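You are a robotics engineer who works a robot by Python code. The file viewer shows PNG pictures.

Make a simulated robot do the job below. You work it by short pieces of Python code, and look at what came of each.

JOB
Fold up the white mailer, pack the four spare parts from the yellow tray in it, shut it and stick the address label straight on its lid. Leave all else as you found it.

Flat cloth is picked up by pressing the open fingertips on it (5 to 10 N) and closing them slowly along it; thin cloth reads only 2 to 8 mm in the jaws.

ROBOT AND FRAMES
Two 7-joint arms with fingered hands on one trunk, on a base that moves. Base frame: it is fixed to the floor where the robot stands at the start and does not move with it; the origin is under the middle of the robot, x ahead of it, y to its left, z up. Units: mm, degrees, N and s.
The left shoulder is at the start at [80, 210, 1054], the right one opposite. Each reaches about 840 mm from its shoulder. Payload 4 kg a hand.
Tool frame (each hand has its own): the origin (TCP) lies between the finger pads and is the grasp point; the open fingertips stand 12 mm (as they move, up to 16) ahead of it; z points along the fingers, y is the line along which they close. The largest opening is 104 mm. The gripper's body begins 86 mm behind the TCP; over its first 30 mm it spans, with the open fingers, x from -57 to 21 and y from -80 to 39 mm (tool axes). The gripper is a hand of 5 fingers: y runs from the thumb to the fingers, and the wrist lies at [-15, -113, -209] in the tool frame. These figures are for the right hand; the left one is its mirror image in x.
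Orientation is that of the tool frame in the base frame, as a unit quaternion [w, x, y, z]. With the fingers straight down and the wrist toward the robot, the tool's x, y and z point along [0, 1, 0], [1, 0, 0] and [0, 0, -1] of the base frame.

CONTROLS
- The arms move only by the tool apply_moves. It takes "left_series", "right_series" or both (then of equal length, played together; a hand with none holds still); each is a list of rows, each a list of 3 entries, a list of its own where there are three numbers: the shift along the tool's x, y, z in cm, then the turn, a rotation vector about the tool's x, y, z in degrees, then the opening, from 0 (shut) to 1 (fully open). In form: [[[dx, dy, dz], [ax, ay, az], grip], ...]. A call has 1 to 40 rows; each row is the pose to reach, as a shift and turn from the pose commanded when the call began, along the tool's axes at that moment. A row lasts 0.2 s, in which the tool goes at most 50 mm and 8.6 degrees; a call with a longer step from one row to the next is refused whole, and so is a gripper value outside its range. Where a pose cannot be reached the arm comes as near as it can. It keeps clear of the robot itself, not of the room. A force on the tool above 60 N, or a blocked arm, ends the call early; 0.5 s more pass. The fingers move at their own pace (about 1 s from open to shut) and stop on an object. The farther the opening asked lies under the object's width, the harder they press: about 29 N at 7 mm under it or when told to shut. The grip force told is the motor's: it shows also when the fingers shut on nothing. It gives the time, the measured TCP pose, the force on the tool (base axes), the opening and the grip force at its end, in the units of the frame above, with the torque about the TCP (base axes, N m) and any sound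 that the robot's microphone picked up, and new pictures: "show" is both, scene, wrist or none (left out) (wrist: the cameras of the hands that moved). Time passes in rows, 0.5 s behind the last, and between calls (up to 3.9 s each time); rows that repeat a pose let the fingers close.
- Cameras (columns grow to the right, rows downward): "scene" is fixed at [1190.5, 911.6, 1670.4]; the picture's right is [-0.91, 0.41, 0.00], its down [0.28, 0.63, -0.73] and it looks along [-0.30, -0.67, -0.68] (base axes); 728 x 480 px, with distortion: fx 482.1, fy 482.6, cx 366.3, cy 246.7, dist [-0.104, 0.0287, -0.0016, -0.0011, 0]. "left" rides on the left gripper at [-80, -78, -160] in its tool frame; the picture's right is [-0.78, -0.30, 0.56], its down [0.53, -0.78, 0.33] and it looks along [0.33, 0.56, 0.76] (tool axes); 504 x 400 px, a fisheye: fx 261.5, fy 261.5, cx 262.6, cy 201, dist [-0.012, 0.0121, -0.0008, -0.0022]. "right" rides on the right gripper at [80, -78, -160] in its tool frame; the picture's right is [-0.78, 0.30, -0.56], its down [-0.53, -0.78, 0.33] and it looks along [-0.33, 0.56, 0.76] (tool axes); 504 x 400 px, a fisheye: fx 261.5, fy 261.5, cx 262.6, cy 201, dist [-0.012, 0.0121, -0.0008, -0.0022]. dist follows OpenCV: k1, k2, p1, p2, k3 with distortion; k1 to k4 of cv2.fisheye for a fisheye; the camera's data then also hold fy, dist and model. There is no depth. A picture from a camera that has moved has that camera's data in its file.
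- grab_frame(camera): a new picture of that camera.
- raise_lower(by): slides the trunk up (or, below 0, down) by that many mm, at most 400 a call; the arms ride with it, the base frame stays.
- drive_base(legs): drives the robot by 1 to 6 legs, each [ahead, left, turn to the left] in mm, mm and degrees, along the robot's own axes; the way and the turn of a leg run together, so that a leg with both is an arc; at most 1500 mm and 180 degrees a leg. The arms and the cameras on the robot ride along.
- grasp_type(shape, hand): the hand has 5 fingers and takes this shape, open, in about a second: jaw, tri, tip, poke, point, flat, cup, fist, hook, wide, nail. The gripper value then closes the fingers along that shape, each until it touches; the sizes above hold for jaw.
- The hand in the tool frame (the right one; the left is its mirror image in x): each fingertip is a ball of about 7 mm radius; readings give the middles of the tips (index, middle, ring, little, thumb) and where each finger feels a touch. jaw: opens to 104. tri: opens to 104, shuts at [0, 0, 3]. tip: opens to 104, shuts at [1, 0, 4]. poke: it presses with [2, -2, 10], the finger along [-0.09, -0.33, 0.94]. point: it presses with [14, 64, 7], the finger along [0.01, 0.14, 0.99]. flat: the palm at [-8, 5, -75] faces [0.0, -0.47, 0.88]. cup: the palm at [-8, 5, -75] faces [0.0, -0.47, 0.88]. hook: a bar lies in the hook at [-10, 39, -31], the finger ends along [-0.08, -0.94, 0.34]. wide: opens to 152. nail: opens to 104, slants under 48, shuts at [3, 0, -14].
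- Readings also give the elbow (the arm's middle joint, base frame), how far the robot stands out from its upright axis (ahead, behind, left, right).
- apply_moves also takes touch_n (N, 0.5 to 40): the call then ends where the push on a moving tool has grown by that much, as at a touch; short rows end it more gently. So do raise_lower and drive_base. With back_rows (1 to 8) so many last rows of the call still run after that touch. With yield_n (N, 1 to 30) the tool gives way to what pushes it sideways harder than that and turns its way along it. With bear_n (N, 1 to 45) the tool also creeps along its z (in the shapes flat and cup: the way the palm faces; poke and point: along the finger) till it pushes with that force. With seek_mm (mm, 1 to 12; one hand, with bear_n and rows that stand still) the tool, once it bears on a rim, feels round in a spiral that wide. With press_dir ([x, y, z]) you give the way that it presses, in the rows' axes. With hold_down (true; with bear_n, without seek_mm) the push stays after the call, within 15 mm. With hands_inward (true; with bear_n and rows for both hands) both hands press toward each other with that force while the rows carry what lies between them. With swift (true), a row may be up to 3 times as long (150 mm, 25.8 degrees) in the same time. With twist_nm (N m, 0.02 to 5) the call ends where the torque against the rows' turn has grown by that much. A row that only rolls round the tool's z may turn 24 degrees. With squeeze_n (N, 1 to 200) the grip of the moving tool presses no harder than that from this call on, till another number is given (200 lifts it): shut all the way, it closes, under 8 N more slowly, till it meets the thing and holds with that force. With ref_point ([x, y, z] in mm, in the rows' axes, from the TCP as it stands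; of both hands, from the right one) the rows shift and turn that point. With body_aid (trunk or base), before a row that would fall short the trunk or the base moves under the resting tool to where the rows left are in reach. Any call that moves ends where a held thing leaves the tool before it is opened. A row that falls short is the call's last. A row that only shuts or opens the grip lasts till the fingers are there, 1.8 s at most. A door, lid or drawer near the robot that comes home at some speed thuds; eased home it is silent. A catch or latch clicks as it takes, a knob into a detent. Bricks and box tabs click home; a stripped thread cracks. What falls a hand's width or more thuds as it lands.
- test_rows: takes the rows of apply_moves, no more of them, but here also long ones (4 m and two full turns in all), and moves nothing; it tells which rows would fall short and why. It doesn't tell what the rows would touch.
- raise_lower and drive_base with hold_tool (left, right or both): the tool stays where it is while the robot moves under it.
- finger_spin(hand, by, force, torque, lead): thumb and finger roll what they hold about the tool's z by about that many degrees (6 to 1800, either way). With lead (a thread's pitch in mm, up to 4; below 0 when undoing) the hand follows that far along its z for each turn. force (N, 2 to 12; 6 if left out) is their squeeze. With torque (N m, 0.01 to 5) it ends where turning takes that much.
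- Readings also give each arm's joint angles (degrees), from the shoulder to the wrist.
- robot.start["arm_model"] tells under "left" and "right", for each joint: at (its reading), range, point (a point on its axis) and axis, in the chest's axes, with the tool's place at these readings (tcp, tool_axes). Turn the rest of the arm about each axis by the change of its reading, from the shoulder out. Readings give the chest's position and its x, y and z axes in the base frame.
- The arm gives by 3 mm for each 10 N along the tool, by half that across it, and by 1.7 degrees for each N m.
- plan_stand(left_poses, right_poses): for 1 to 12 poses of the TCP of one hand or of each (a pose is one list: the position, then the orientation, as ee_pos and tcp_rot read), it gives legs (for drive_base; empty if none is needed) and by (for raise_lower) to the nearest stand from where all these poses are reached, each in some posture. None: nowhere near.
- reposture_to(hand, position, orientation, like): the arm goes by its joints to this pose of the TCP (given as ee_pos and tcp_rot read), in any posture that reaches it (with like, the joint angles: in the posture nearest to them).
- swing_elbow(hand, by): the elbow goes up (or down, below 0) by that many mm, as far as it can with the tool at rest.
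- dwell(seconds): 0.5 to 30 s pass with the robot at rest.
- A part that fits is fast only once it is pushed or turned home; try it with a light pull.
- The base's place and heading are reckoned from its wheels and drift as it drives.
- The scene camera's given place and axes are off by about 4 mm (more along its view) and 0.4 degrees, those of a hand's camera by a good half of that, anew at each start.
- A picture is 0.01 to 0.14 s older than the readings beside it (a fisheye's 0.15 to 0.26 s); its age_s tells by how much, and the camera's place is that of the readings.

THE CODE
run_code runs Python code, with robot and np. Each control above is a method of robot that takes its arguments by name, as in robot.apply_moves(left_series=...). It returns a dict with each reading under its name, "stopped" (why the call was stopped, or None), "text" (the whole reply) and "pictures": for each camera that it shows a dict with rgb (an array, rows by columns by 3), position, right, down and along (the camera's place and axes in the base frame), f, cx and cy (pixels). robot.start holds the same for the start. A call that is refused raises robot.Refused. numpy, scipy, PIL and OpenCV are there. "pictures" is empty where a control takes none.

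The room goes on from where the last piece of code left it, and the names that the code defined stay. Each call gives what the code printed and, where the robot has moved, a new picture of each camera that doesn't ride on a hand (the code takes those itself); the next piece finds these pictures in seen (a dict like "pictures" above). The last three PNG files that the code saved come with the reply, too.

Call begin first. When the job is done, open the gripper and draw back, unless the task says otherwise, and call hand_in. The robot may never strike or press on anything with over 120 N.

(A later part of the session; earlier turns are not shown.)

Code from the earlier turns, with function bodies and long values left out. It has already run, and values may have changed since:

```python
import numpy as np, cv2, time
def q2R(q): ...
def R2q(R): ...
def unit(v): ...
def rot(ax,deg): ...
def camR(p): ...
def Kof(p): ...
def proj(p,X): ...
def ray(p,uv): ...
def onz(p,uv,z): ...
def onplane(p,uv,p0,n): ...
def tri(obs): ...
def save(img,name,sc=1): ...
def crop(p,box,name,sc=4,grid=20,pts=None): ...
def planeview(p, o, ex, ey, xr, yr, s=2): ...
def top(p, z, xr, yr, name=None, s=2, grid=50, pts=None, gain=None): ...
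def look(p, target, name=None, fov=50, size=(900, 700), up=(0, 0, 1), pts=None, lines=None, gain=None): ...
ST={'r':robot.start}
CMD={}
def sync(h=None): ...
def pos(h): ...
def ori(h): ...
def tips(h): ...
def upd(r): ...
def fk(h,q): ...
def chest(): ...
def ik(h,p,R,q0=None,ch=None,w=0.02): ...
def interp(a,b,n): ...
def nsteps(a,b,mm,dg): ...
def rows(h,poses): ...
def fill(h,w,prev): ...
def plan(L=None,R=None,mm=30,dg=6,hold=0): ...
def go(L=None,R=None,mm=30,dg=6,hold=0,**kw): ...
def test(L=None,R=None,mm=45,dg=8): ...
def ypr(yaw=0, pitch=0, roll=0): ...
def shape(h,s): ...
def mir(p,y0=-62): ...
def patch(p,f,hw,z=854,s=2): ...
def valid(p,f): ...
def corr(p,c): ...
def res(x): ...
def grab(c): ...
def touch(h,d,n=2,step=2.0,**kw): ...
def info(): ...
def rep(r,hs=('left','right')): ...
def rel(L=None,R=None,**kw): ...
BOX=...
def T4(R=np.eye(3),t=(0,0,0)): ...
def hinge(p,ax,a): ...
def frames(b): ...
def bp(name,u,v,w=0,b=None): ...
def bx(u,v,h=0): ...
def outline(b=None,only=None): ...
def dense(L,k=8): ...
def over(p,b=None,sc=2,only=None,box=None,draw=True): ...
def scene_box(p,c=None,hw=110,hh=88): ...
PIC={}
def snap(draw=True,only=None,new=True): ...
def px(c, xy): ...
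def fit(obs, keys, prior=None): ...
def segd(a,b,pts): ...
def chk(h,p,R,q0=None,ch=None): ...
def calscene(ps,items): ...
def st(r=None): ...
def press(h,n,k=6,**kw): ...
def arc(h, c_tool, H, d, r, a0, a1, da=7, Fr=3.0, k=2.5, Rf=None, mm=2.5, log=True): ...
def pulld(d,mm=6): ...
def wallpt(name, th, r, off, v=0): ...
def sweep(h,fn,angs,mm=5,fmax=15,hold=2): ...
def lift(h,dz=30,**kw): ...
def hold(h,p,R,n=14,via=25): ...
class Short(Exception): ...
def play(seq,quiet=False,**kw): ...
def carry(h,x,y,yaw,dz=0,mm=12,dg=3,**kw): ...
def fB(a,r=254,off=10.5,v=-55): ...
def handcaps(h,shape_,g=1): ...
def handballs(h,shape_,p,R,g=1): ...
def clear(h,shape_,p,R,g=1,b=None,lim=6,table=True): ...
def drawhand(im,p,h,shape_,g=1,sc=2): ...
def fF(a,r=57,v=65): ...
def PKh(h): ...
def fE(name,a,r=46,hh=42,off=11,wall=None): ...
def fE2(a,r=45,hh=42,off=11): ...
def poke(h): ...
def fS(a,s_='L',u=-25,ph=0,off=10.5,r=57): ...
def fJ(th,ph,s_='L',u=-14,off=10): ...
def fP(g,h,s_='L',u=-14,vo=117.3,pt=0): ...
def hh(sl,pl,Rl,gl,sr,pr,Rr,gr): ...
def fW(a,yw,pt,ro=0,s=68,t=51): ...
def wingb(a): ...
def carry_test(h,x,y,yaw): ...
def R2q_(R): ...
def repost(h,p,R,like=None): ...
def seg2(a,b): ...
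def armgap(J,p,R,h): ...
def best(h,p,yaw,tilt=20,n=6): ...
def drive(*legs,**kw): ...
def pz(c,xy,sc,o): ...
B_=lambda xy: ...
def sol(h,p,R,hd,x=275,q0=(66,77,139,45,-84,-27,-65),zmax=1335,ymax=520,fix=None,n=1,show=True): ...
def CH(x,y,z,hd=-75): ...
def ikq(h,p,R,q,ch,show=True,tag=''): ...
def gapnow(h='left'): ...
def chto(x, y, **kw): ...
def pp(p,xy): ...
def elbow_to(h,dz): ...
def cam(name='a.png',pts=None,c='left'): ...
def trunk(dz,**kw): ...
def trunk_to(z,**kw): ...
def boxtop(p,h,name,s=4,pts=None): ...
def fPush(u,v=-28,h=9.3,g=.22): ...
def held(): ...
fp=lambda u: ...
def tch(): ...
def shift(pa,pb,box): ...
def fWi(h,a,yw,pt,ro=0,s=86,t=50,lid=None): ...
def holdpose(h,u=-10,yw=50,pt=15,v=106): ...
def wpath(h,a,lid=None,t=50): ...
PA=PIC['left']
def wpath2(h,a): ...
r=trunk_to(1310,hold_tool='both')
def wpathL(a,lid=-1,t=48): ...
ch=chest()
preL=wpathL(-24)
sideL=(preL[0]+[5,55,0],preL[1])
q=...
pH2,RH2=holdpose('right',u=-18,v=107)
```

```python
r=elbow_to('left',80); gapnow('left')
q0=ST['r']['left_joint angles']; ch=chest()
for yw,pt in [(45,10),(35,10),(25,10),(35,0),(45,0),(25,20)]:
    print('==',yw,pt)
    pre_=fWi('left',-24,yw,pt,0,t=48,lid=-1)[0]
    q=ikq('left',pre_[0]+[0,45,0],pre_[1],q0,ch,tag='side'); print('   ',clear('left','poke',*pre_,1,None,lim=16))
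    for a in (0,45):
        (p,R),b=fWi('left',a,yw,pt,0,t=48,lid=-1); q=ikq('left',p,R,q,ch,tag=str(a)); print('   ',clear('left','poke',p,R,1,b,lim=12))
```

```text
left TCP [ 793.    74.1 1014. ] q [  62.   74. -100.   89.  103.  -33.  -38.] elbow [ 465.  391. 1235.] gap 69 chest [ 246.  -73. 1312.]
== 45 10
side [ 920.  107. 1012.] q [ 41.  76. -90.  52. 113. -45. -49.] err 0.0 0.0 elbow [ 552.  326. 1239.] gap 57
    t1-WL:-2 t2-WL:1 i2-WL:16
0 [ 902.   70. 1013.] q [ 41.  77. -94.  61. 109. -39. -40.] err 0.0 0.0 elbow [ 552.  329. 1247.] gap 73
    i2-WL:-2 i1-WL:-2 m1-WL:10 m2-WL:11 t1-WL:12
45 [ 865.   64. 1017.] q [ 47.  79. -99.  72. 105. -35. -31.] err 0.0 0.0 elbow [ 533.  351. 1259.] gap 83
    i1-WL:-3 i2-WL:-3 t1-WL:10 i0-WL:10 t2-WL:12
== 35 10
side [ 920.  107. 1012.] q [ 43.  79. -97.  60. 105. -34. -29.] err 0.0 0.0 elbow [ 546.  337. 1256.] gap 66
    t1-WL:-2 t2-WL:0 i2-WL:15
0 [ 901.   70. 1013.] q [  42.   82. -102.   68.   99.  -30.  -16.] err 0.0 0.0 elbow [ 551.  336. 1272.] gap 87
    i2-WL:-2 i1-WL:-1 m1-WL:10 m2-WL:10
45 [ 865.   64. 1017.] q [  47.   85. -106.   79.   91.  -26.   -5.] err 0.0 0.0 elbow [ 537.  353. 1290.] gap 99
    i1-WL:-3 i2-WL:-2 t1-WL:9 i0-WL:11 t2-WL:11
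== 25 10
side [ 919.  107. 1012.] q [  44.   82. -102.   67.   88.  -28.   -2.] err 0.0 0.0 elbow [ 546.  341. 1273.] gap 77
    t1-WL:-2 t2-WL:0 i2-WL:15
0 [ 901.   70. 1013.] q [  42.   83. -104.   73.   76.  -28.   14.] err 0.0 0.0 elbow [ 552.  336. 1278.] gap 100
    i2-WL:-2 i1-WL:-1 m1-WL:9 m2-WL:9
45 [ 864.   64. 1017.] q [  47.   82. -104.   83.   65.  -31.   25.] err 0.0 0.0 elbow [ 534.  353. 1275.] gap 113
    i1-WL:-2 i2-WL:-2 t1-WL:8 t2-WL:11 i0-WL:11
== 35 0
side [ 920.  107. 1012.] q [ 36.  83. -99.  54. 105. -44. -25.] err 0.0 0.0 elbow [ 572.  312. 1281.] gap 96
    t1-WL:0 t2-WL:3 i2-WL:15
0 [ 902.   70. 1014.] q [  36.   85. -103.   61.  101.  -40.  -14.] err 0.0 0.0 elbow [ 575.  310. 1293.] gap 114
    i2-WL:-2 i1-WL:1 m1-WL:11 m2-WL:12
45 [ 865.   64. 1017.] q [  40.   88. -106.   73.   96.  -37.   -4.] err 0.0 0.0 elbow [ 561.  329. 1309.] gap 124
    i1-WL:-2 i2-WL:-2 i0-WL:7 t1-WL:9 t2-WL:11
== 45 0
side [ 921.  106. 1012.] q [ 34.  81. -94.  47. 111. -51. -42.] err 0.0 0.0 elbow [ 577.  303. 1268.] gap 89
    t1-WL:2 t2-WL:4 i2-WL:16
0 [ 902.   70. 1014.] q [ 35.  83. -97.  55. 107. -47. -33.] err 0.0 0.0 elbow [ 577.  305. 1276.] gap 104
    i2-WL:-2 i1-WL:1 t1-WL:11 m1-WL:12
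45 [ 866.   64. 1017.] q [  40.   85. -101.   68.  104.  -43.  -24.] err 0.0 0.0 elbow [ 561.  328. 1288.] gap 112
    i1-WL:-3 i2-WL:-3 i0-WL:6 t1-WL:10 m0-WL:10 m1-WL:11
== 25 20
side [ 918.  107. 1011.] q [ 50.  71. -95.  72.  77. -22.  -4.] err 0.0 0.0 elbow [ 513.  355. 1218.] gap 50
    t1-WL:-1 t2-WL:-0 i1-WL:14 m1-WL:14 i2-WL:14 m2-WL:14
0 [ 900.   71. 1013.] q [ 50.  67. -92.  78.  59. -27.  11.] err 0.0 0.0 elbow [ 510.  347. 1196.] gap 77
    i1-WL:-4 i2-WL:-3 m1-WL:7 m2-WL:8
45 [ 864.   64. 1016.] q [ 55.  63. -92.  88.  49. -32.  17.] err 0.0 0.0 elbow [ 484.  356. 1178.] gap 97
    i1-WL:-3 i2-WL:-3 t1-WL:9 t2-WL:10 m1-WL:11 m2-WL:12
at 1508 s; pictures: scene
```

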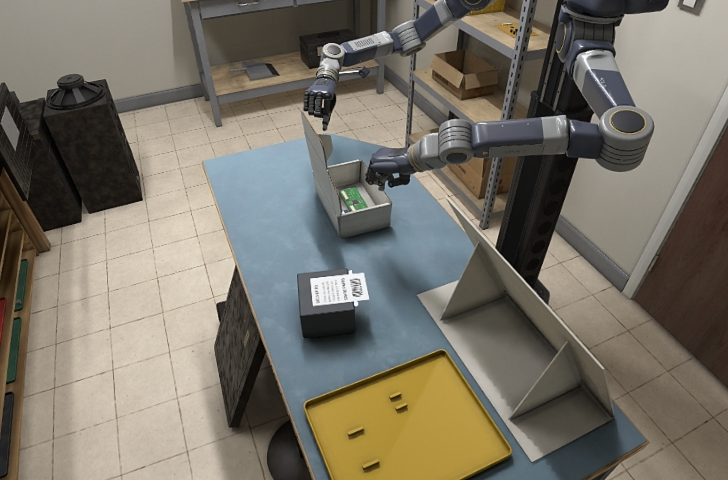

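```python
def wpathL(a,lid=-1,t=48):
    f=np.clip((a-20)/105,0,1.1); return fWi('left',a,38,3+33*f,0,s=88,t=t,lid=lid)[0]
q=q0
preL=wpathL(-13)
for a in (-13,0,30,60,90,110,131):
    p,R=wpathL(a); q=ikq('left',p,R,q,ch,tag=str(a)); print('   ',clear('left','poke',p,R,1,dict(BOX,WL=max(a,0)),lim=12))
abv=(preL[0]+[0,15,50],preL[1]); print(clear('left','poke',*abv,1,None,lim=25))
pH2,RH2=holdpose('right',u=-25,v=107,yw=65,pt=20); print(clear('right','poke',pH2,RH2,1,None,lim=25))
Ls=[((815,100,1070),preL[1]),abv]
t=test(L=Ls+[preL]+[wpathL(a) for a in range(0,135,15)]); t=test(R=[(pH2+[0,-20,50],RH2),(pH2,RH2)])
```

```text
-13 [ 912.   67. 1015.] q [  35.   83. -100.   58.  104.  -40.  -23.] err 0.0 0.0 elbow [ 575.  309. 1279.] gap 104
    t1-WL:6 i2-WL:7 t2-WL:9 i1-WL:10
0 [ 902.   70. 1016.] q [  38.   84. -100.   62.  103.  -39.  -21.] err 0.0 0.0 elbow [ 568.  318. 1282.] gap 104
    i2-WL:-3 i1-WL:-1 m1-WL:12
30 [ 877.   69. 1018.] q [  44.   84. -102.   72.   99.  -34.  -16.] err 0.0 0.0 elbow [ 548.  341. 1284.] gap 100
    i1-WL:-3 i2-WL:-3 t1-WL:10 i0-WL:11
60 [ 855.   56. 1019.] q [  51.   81. -104.   82.   92.  -22.  -12.] err 0.0 0.0 elbow [ 519.  365. 1268.] gap 87
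    i1-WL:-4 i2-WL:-3
90 [ 843.   34. 1020.] q [  55.   73. -104.   87.   79.  -14.   -7.] err 0.0 0.0 elbow [ 496.  372. 1230.] gap 87
    i2-WL:-1 i1-WL:-1
110 [ 842.   18. 1020.] q [  57.   67. -103.   88.   74.   -9.   -7.] err 0.0 0.0 elbow [ 483.  367. 1199.] gap 92
    i2-WL:-0 i1-WL:2
131 [ 847.    1. 1019.] q [  55.   65. -106.   86.   73.    1.   -8.] err 0.0 0.0 elbow [ 487.  361. 1190.] gap 93
    i2-WL:-0 i1-WL:5

i2-PR:-2 i2-SR:1 i2-IR:3 i2-FR:6 r0-WR:11 r1-WR:12 i1-PR:16 m0-WR:16 m1-WR:18 i1-SR:18 i1-IR:19 l0-WR:22 i1-FR:22 l1-WR:23 palm-WR:23
every row is in reach
left fingertips at the last pose, as now bent (base frame): [[842.0, 7.0, 1016.0], [827.0, 36.0, 1056.0], [832.0, 53.0, 1061.0], [836.0, 66.0, 1065.0], [820.0, 23.0, 1051.0]]
every row is in reach
right fingertips at the last pose, as now bent (base frame): [[773.0, -183.0, 935.0], [775.0, -204.0, 980.0], [786.0, -217.0, 987.0], [795.0, -226.0, 992.0], [763.0, -195.0, 975.0]]
at 1508 s; pictures: scene
```

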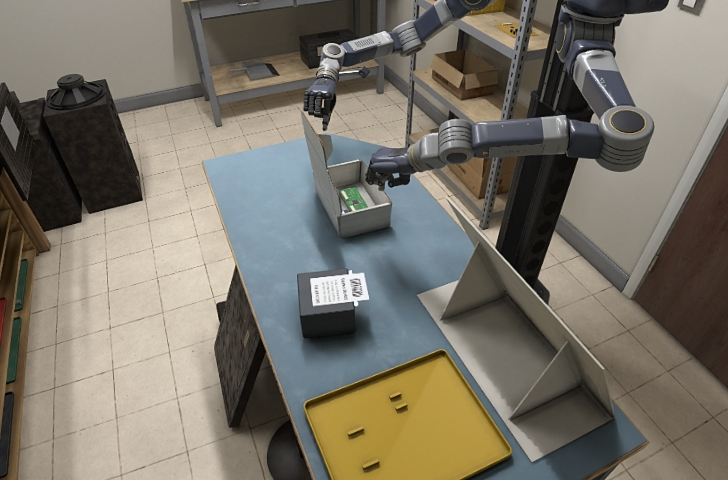

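```python
def wpathL(a,lid=-1,t=48):
    f=np.clip((a-20)/105,0,1.1); return fWi('left',a,38+11*f,3+30*f,0,s=88,t=t,lid=lid)[0]
print(clear('left','poke',*wpathL(131),1,dict(BOX,WL=131),lim=16))
r=go(L=[Ls[0]],R=[(pH2+[0,-20,50],RH2)],mm=20); gapnow('left')
r=go(L=[abv],R=[(pH2+[0,0,15],RH2)],mm=20); gapnow('left')
r=go(L=[preL],mm=10,hold=2); gapnow('left'); snap()
```

```text
i2-WL:-0 i1-WL:4 m1-WL:14
t=1508.9 L p=[816.6, 101.4, 1071.5] F=[-0.1, 0.0, 0.7] open=0.1 gf=0.1
R p=[774.9, -204.8, 987.3] F=[0.1, -0.6, -0.2] open=0.0 gf=0.0
left TCP [ 816.6  101.4 1071.5] q [  55.   94. -101.   88.  100.  -39.   -9.] elbow [ 501.  381. 1334.] gap 119 chest [ 246.  -73. 1310.]
t=1510.4 L p=[913.4, 81.6, 1064.0] F=[-0.8, -0.5, 0.2] open=0.1 gf=0.0
R p=[774.8, -183.8, 953.1] F=[-1.0, 1.0, 0.9] open=0.0 gf=0.1
left TCP [ 913.4   81.6 1064. ] q [ 38.  89. -97.  61. 106. -45. -22.] elbow [ 567.  322. 1305.] gap 136 chest [ 246.  -73. 1309.]
t=1512.1 L p=[913.1, 65.4, 1014.6] F=[0.3, 0.02, 0.16]m open=0.1 gf=0.0
left TCP [ 913.1   65.4 1014.6] q [  36.   84. -100.   60.  104.  -40.  -22.] elbow [ 574.  313. 1281.] gap 104 chest [ 246.  -72. 1309.]
at 1512 s; pictures: scene, a.png, b.png, c.png
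```

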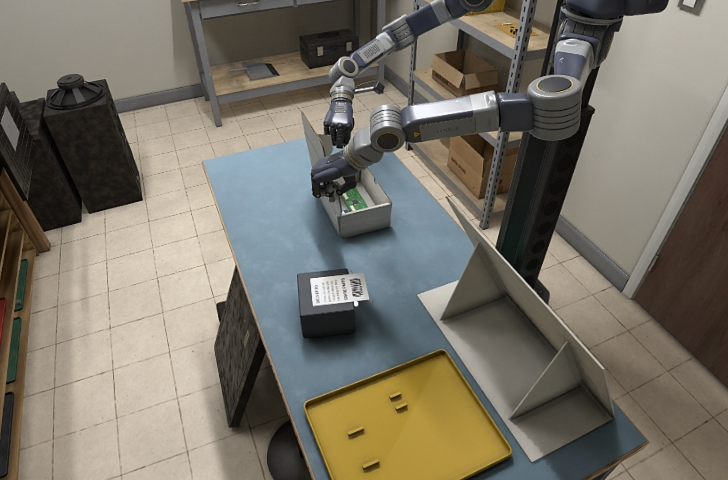

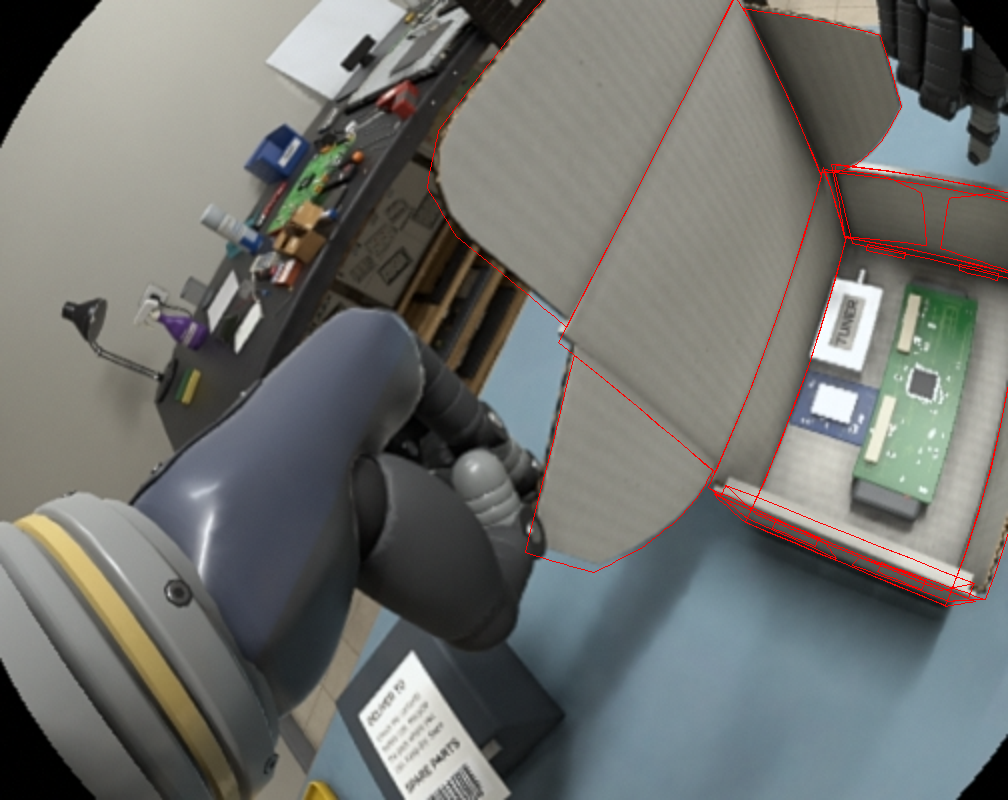

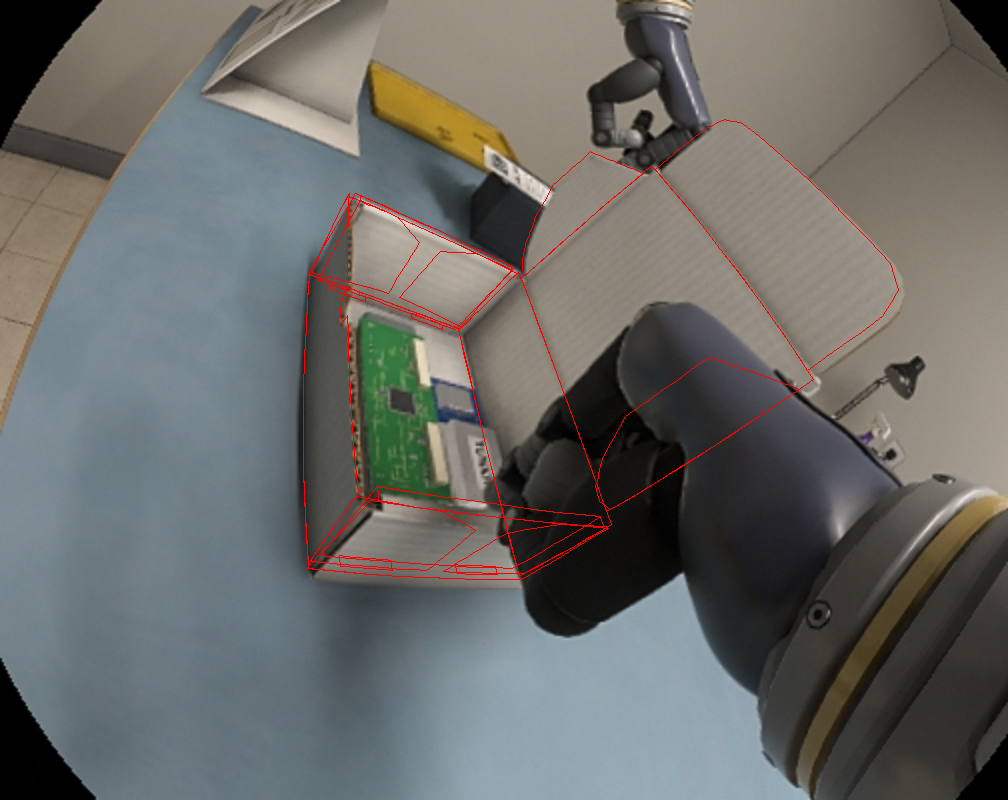

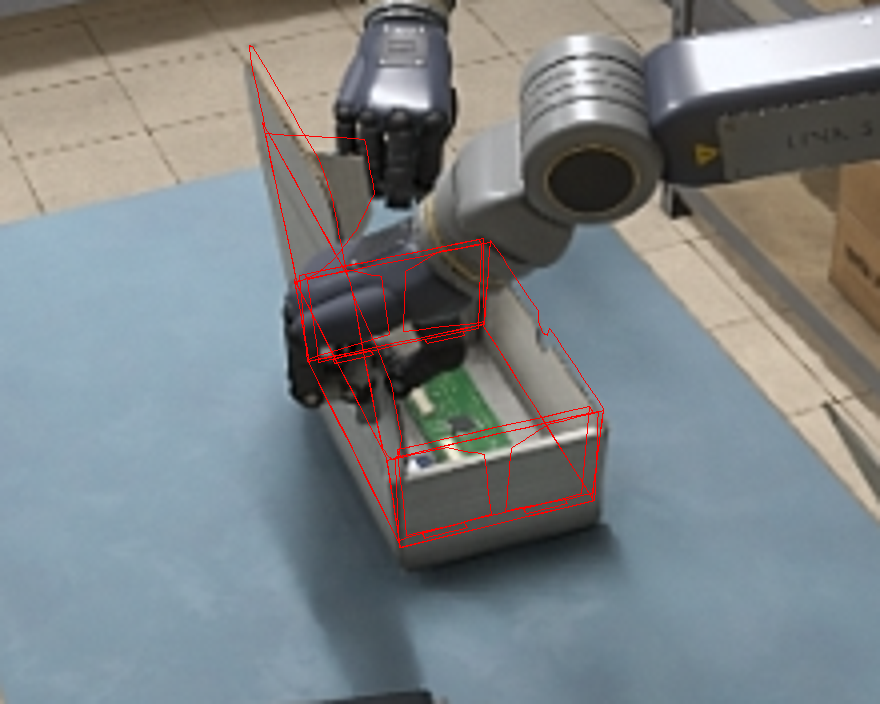

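```python
BOX['y']=-75.3
pH2,RH2=holdpose('right',u=-25,v=106,yw=65,pt=20)
r=hold('right',pH2,RH2,18,via=12)
ok=sweep('left',wpathL,[0,15,30,45,60,75,90],mm=6,fmax=5); gapnow('left')
PIC['right']=grab('right'); over(PIC['right'],dict(BOX,WL=90)).save('a.png')
```

```text
t=1514.8 R p=[775.5, -185.4, 933.6] F=[-2.02, -1.47, 13.67]m open=0.0 gf=0.1
  right_still pressing with: 18
  right_touch: [[5.3, 1.8, 9.8], None, None, None, None]
a 0 F [ 0.2 -0.1 -0. ] |F| 0.2 e [ 0.1  0.2 -0.9] [] | o [-4.69, -2.01, 18.17] 
a 15 F [ 1.1 -0.1 -0.5] |F| 1.2 e [-0.2  0.8 -0.3] [(0, [-6.1, -3.2, 2.2])] | o [-4.07, -2.54, 17.67] 
a 30 F [ 1.8  0.6 -0.4] |F| 1.9 e [ 0.1 -0.1  0.4] [(0, [-7.2, -1.8, 3.0])] | o [-5.55, -4.97, 18.28] 
a 45 F [ 2.   1.4 -0.4] |F| 2.5 e [-0.4  0.1  1. ] [(0, [-6.6, -2.6, 3.0])] | o [-5.3, -4.26, 18.36] 
a 60 F [2.  2.2 0.1] |F| 3.0 e [1.4 1.6 1. ] [(0, [-7.1, -3.5, 2.7])] | o [-3.87, -3.32, 18.6] 
a 75 F [2.5 2.  0.1] |F| 3.2 e [1.  2.4 0.8] [(0, [-6.7, 1.4, 4.7])] | o [-1.33, -0.36, 18.9] 
a 90 F [2.1 2.4 1.5] |F| 3.5 e [0.1 2.  0.2] [(0, [-7.5, -3.0, 4.0])] | o [-0.11, 1.11, 18.71] 
left TCP [ 843.7   34.5 1020.3] q [ 54.  72. -98.  83. 103. -24. -35.] elbow [ 495.  368. 1214.] gap 74 chest [ 243.  -72. 1305.]
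at 1525 s; pictures: scene, a.png
```

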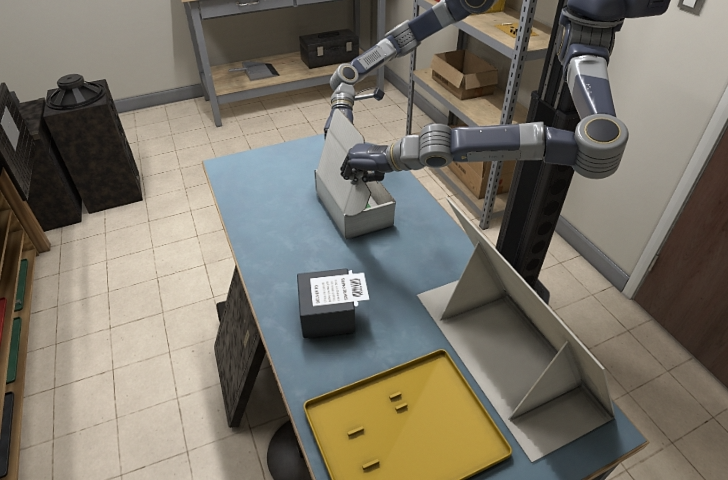

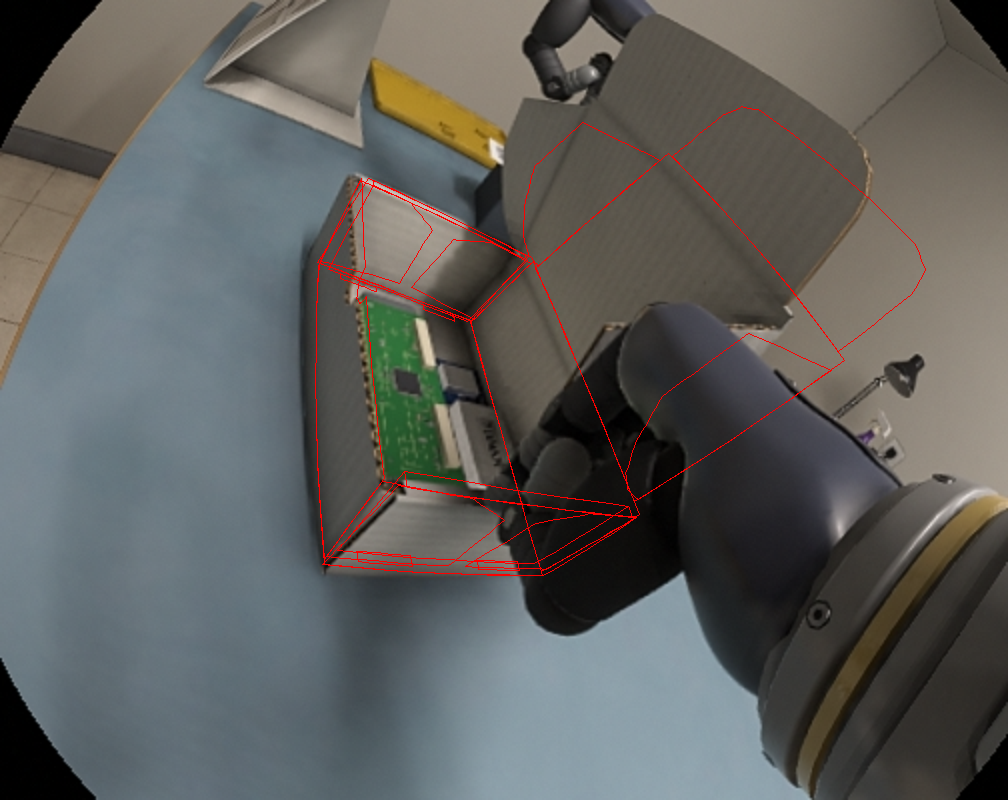

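```python
PIC['left']=grab('left')
b0=dict(BOX)
obs=[('WL',239,160.5,px('right',(524,98))),('LID',268,-97,px('right',(789,311))),('F',-139.5,105,px('right',(350,179))),('F',-139.5,-105,px('right',(386,487))),('base',-66.5,-107.5,px('right',(326,571))),('base',-66.5,107.5,px('right',(303,255)))]
BOX.update(WL=60,LID=20)
print(fit(obs,['x','y','yaw','LID','WL'])); print(BOX)
snap(new=False)
```

```text
{'x': 799.3, 'y': -72.9, 'yaw': 0.3, 'LID': 24.4, 'WL': 14.9} res [0.7 4.1 4.  1.6 1.3 2.2]
None
{'x': 799.3, 'y': -72.9, 'yaw': 0.3, 'z': 852.7, 'roll': 0, 'pitch': 0, 'F': 85.6, 'B': 85.5, 'FL': 88, 'FR': 88, 'BL': 88, 'BR': 88, 'SL': 90, 'SR': 90, 'PL': 90.0, 'PR': 90.0, 'IL': 90.0, 'IR': 90.0, 'LID': 24.4, 'WL': 14.9, 'WR': 95, 'T': 0}
at 1525 s; pictures: a.png, b.png, c.png
```

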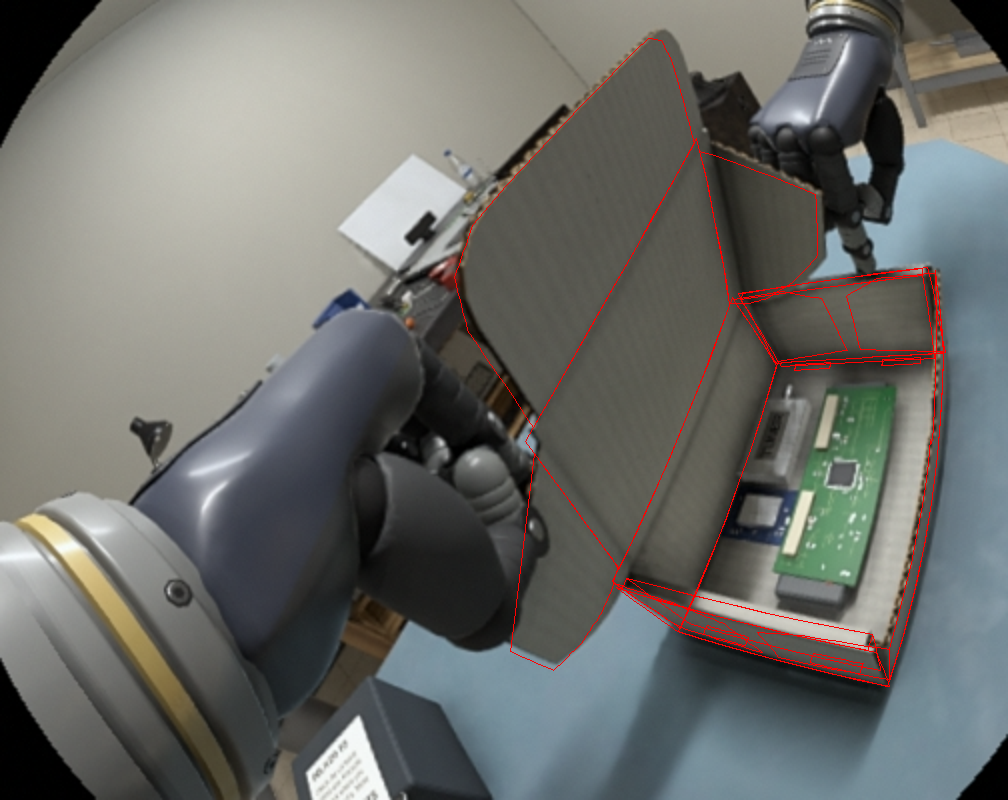

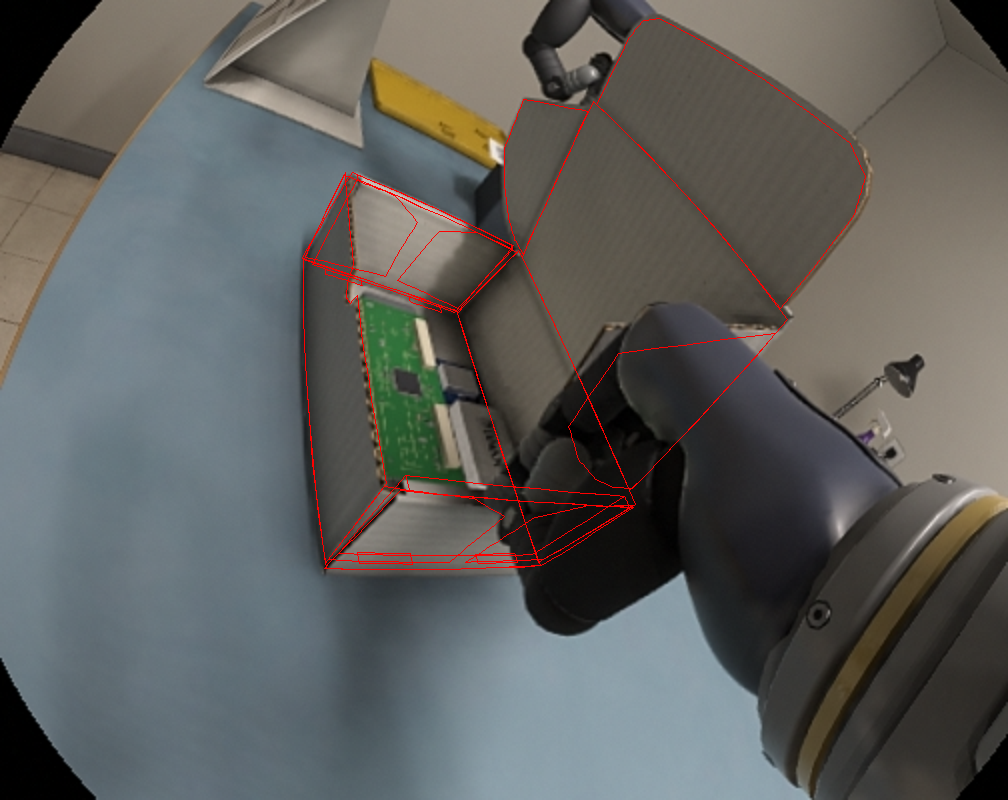

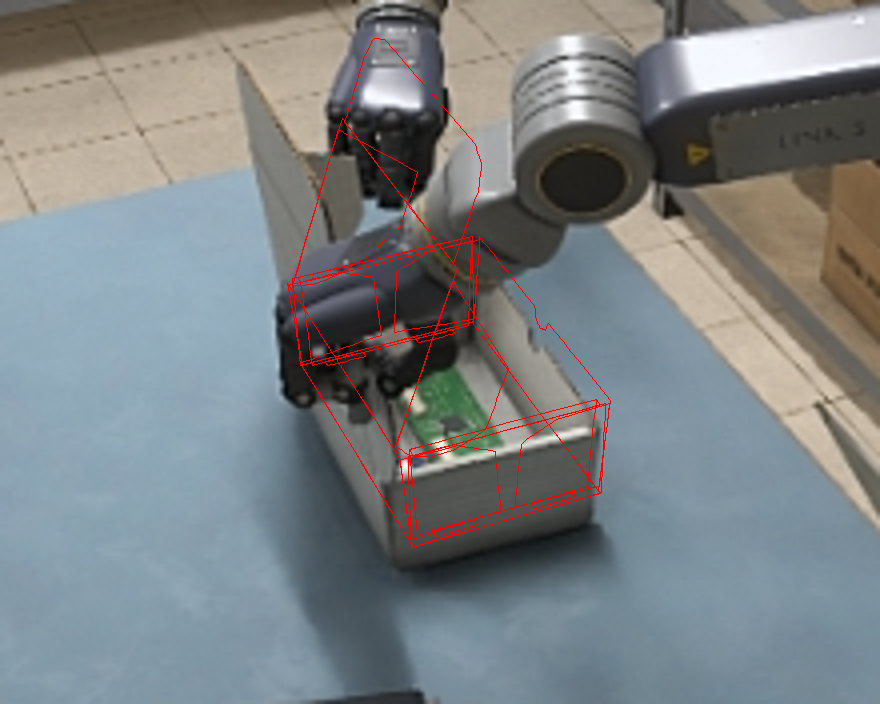

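```python
b1=dict(BOX); BOX.update(b0)
seqL=[wpathL(a) for a in (75,60,45,30,15,0,-13)]
BOX.update(b1); BOX.update(LID=0,WL=0)
r=go(L=seqL,mm=6,hold=2); gapnow('left')
r=go(R=[(CMD['right'][0]+[0,0,25],)],mm=8,hold=2)
snap()
```

```text
t=1530.3 L p=[911.2, 65.0, 1015.3] F=[-0.24, -0.28, 0.18]m open=0.1 gf=0.1
  right_still pressing with: 18
  right_touch: [[5.5, -2.1, 9.2], None, None, None, None]
left TCP [ 911.2   65.  1015.3] q [  36.   84. -100.   60.  104.  -40.  -21.] elbow [ 573.  314. 1278.] gap 105 chest [ 244.  -71. 1304.]
t=1531.9 R p=[776.6, -185.2, 949.5] F=[0.06, -0.3, 0.17]m open=0.0 gf=0.0
at 1532 s; pictures: scene, a.png, b.png, c.png
```

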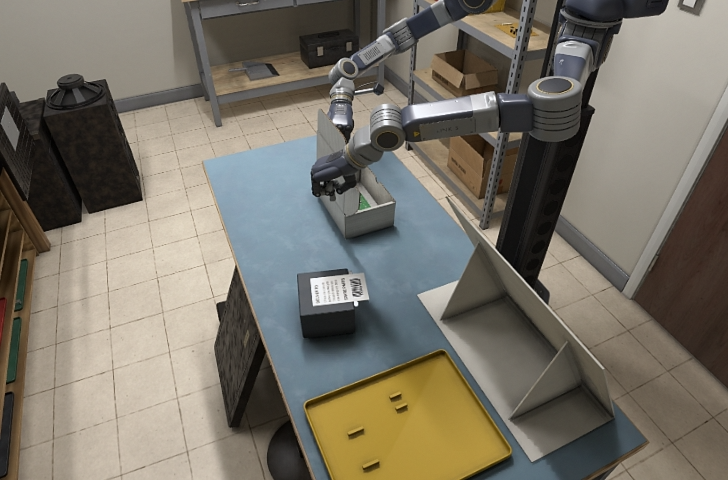

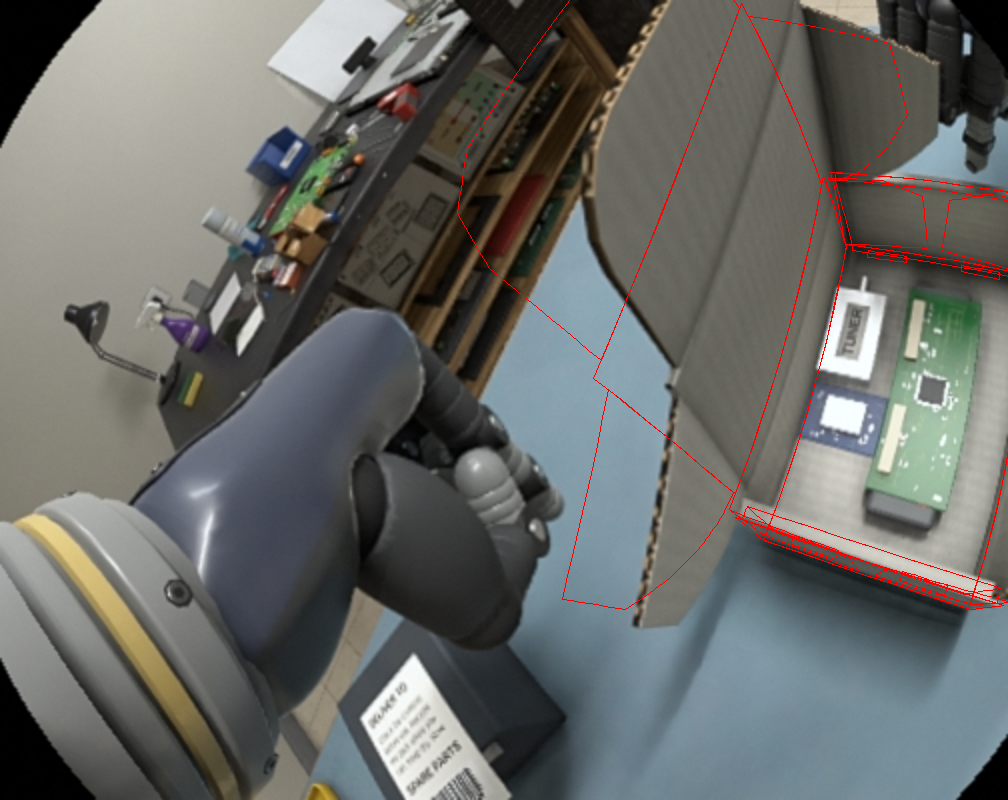

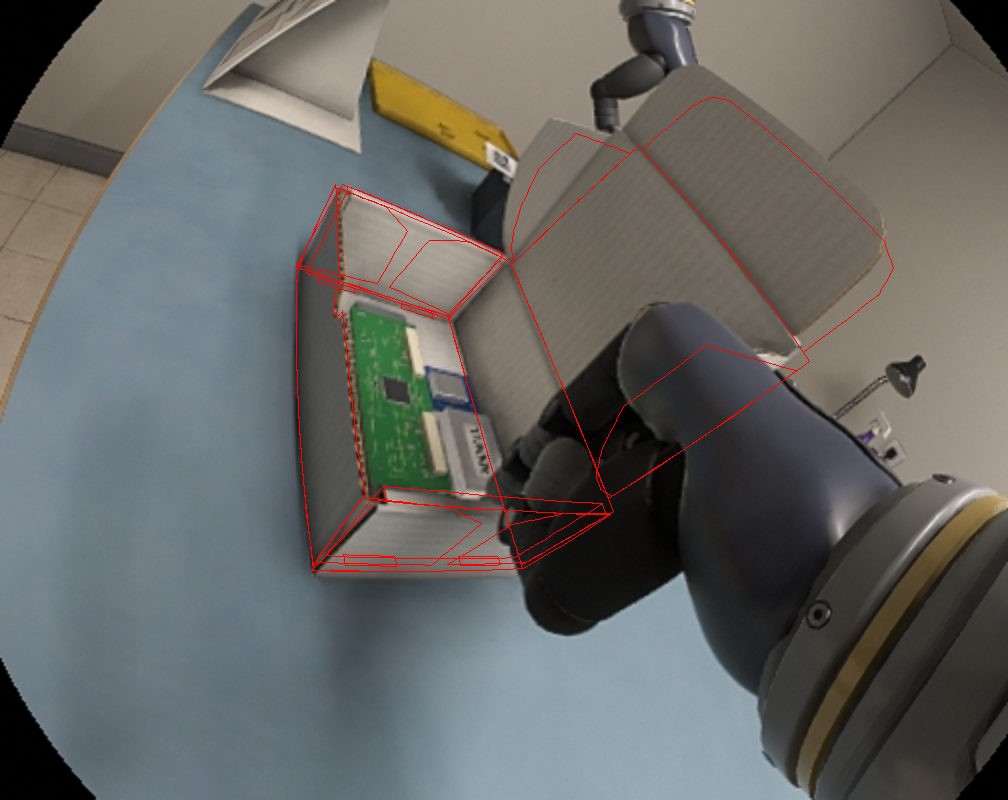

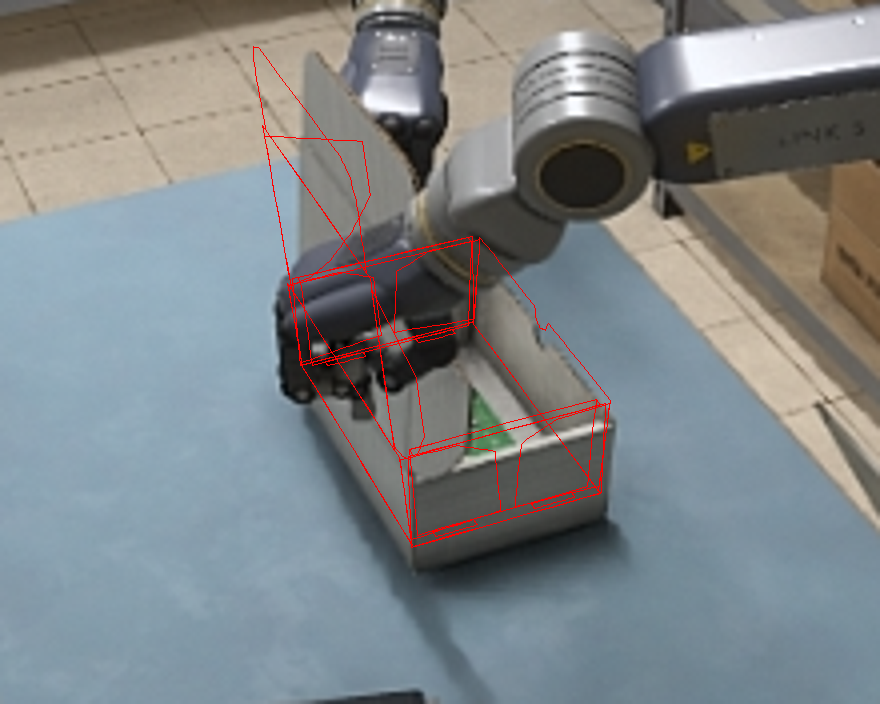

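```python
obs=[('WL',239,160.5,px('right',(551,118))),('WL',239,160.5,px('left',(638,627))),('WL',197,160.5,px('left',(680,625))),('LID',268,97,px('left',(670,383))),('LID',268,-97,px('right',(799,340))),('F',-139.5,105,px('right',(342,190))),('F',-139.5,-105,px('right',(370,500))),('base',-66.5,-107.5,px('right',(315,573))),('WR',239,-160.5,px('left',(937,63)))]
BOX.update(LID=12,WL=5)
fit(obs,['x','y','yaw','LID','WL','WR']); snap(new=False)
for g in (1,.6):
    hb=handballs('left','jaw',np.zeros(3),np.eye(3),g); print([(n,np.round(c,0).tolist(),r_) for n,c,r_ in hb if n in('i2','i1','i0','m2','t2')][::3])
```

```text
{'x': 801.0, 'y': -74.9, 'yaw': -0.3, 'LID': 11.6, 'WL': 10.3, 'WR': 92.0} res [0.7 2.4 3.1 2.1 6.2 1.8 1.8 0.2 1.9]
[('i0', [-5.0, 28.0, -78.0], 9), ('i0', [-5.0, 42.0, -59.0], 9), ('i0', [-5.0, 56.0, -40.0], 9), ('i1', [-6.0, 61.0, -26.0], 8), ('i2', [-6.0, 62.0, -12.0], 7.5), ('m2', [11.0, 62.0, -12.0], 7.5), ('t2', [-1.0, -58.0, -20.0], 8), ('t2', [0.0, -59.0, 2.0], 8)]
[('i0', [-5.0, 28.0, -78.0], 9), ('i0', [-5.0, 37.0, -59.0], 9), ('i0', [-5.0, 45.0, -40.0], 9), ('i1', [-6.0, 47.0, -26.0], 8), ('i2', [-6.0, 44.0, -12.0], 7.5), ('m2', [11.0, 45.0, -12.0], 7.5), ('t2', [-1.0, -41.0, -20.0], 8), ('t2', [0.0, -38.0, 2.0], 8)]
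at 1532 s; pictures: a.png, b.png, c.png
```

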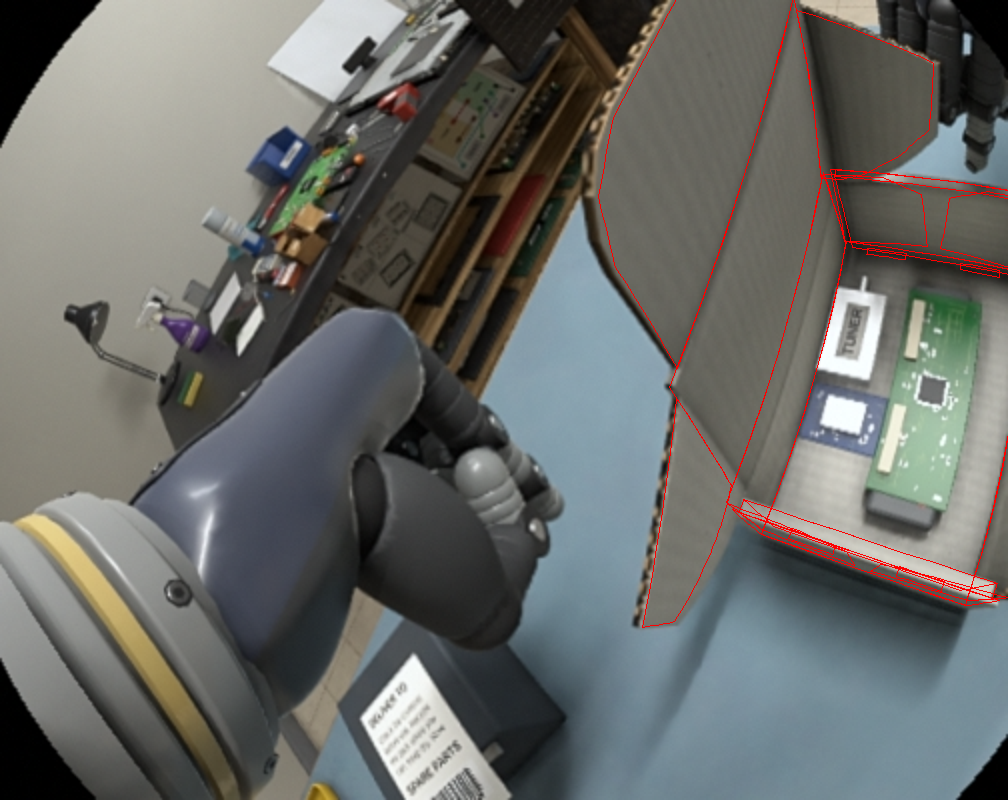

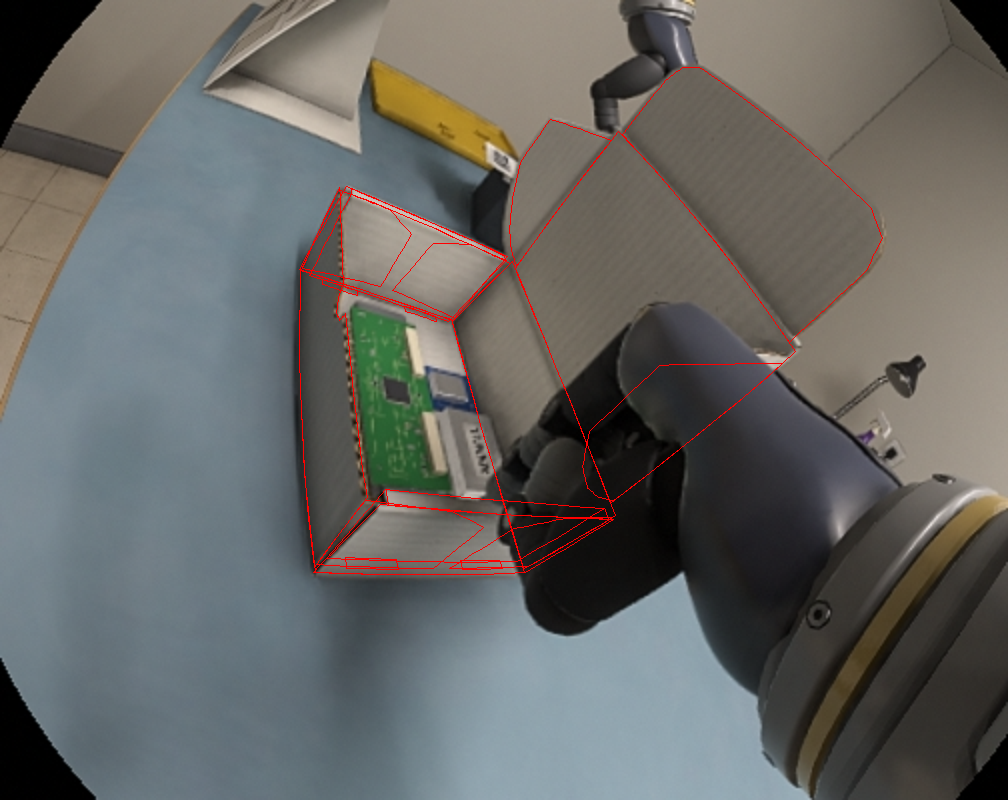

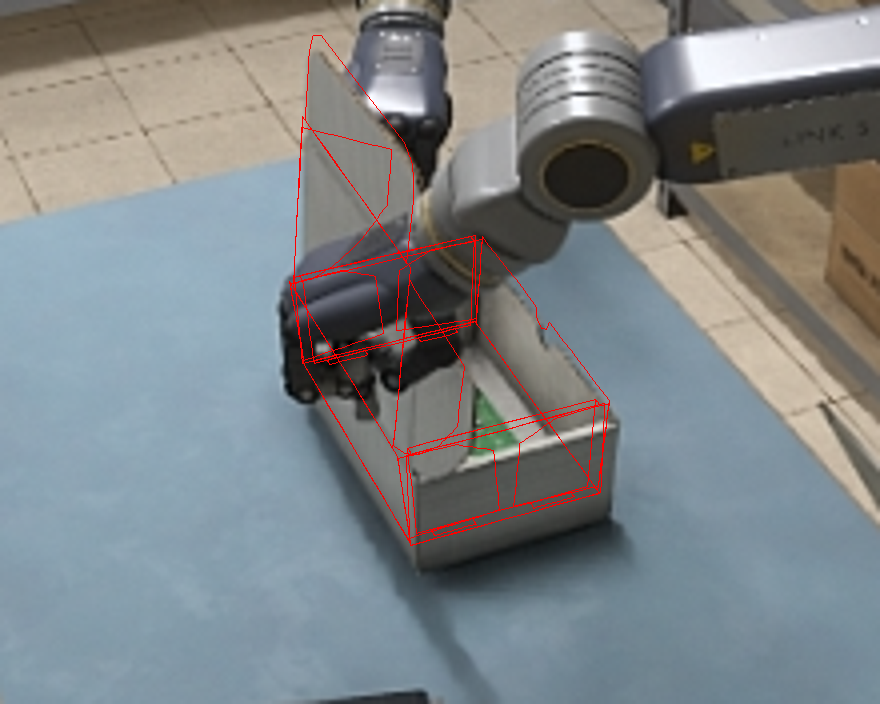

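```python
IT=np.array([-6,59,3.])
def lidlean(a): return 11.6+np.interp(a,[10,28,60,90,131],[0,8,5,1,0])
def fJw(a,yw,pt,ro=0,s=62,t=53,w=-8.3):
    b=dict(BOX,WL=a,LID=lidlean(a)); R=ypr(BOX['yaw']-yw,pt,ro)
    return (bp('WL',139.5+s,97+t,w,b)-R@IT,R),b
for a in (10,35,65,95,131):
    for yw,pt,ro in [(0,0,0),(15,0,0),(15,15,0),(30,10,0),(30,20,0),(45,20,0),(30,15,15),(30,15,-15),(0,15,15),(0,15,-15)]:
        (p,R),b=fJw(a,yw,pt,ro); print(a,yw,pt,ro,clear('left','jaw',p,R,1,b,lim=9))
```

```text
10 0 0 0 i2-WL:-2 i0-WL:-0 i1-WL:3 m2-WL:3 m0-WL:6 m1-WL:7
10 15 0 0 i2-WL:-2 i0-WL:0 i1-WL:2 m2-WL:6
10 15 15 0 i0-WL:-7 i1-WL:-4 i2-WL:-1 m0-WL:4 m1-WL:6 m2-WL:7
10 30 10 0 i0-WL:-4 i2-WL:-1 i1-WL:-1 m0-WL:9
10 30 20 0 i0-WL:-6 i1-WL:-5 i2-WL:-1 m0-WL:7 m1-WL:8
10 45 20 0 i0-WL:-5 i1-WL:-3 i2-WL:-1
10 30 15 15 i0-WL:-9 i1-WL:-8 i2-WL:-3 m0-WL:-1 m1-WL:2 m2-WL:8
10 30 15 -15 i2-WL:-2 i0-WL:1 i1-WL:2
10 0 15 15 i0-WL:-8 i1-WL:-6 m0-WL:-4 m1-WL:-3 i2-WL:-1 m2-WL:1 r0-WL:8 r1-WL:8
10 0 15 -15 i0-WL:-5 i1-WL:-3 i2-WL:-1 m2-WL:3 m1-WL:7 m0-WL:9
35 0 0 0 i2-WL:-2 i1-WL:3 i0-WL:4 m2-WL:8
35 15 0 0 i2-WL:-2 i1-WL:3 i0-WL:4
35 15 15 0 i0-WL:-2 i2-WL:-2 i1-WL:1
35 30 10 0 i2-WL:-2 i1-WL:1 i0-WL:2
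35 30 20 0 i2-WL:-2 i0-WL:-1 i1-WL:0
35 45 20 0 i2-WL:-2 i1-WL:1 i0-WL:3
35 30 15 15 i0-WL:-7 i1-WL:-6 i2-WL:-2 m0-WL:7
35 30 15 -15 i2-WL:-2 i1-WL:4
35 0 15 15 i0-WL:-9 i1-WL:-6 i2-WL:-1 m0-WL:1 m1-WL:4 m2-WL:8
35 0 15 -15 i2-WL:-2 i0-WL:2 i1-WL:3 m2-WL:8
65 0 0 0 i2-WL:-2 i0-WL:-0 i1-WL:1
65 15 0 0 i2-WL:-2 i1-WL:-0 i0-WL:1
65 15 15 0 i2-WL:-2 i0-WL:-1 i1-WL:-1
65 30 10 0 i2-WL:-2 i1-WL:-1 i0-WL:1
65 30 20 0 i2-WL:-2 i1-WL:-0 i0-WL:1
65 45 20 0 i2-WL:-2 i1-WL:0 i0-WL:4
65 30 15 15 i0-WL:-8 i1-WL:-7 i2-WL:-4 m0-WL:8
65 30 15 -15 i2-WL:-2 i1-WL:3
65 0 15 15 i0-WL:-9 i1-WL:-8 i2-WL:-4 m0-WL:2 m1-WL:5
65 0 15 -15 i2-WL:-2 i1-WL:2 i0-WL:6
95 0 0 0 i0-WL:-3 i1-WL:-2 i2-WL:-2
95 15 0 0 i0-WL:-4 i1-WL:-3 i2-WL:-2
95 15 15 0 i1-WL:-2 i2-WL:-2 i0-WL:-0
95 30 10 0 i1-WL:-2 i2-WL:-2 i0-WL:-1
95 30 20 0 i2-WL:-2 i1-WL:-1 i0-WL:3
95 45 20 0 i2-WL:-2 i1-WL:-0 i0-WL:5
95 30 15 15 i0-WL:-7 i1-WL:-6 i2-WL:-4 m0-WL:7 m1-WL:8
95 30 15 -15 i2-WL:-2 i1-WL:2 i0-WL:9
95 0 15 15 i0-WL:-9 i1-WL:-8 i2-WL:-5 m0-WL:5 m1-WL:6
95 0 15 -15 i2-WL:-2 i1-WL:2 i0-WL:7
131 0 0 0 i0-WL:-7 i1-WL:-6 i2-WL:-4 m0-WL:6 m1-WL:7 m2-WL:8
131 15 0 0 i0-WL:-7 i1-WL:-6 i2-WL:-5 m0-WL:2 m1-WL:3 m2-WL:4
131 15 15 0 i1-WL:-2 i2-WL:-2 i0-WL:0 m1-WL:7 m2-WL:8
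131 30 10 0 i1-WL:-3 i2-WL:-3 i0-WL:-2 m1-WL:2 m2-WL:2 m0-WL:3 r1-WL:8 r2-WL:9
131 30 20 0 i2-WL:-2 i1-WL:-1 m2-WL:4 i0-WL:4 m1-WL:4
131 45 20 0 i2-WL:-2 i1-WL:-1 m2-WL:-1 m1-WL:0 r2-WL:2 r1-WL:3 i0-WL:5 m0-WL:5 l2-WL:8 r0-WL:8
131 30 15 15 i1-WL:-3 i2-WL:-3 i0-WL:-2 m1-WL:2 m2-WL:3 m0-WL:4
131 30 15 -15 i2-WL:-2 i1-WL:-1 m2-WL:3 m1-WL:3 i0-WL:4 m0-WL:8 r2-WL:9
131 0 15 15 i0-WL:-8 i1-WL:-7 i2-WL:-5 m0-WL:5 m1-WL:6 m2-WL:8
131 0 15 -15 i2-WL:-2 i1-WL:0 i0-WL:6
at 1532 s; pictures: none, as the robot has not moved
```

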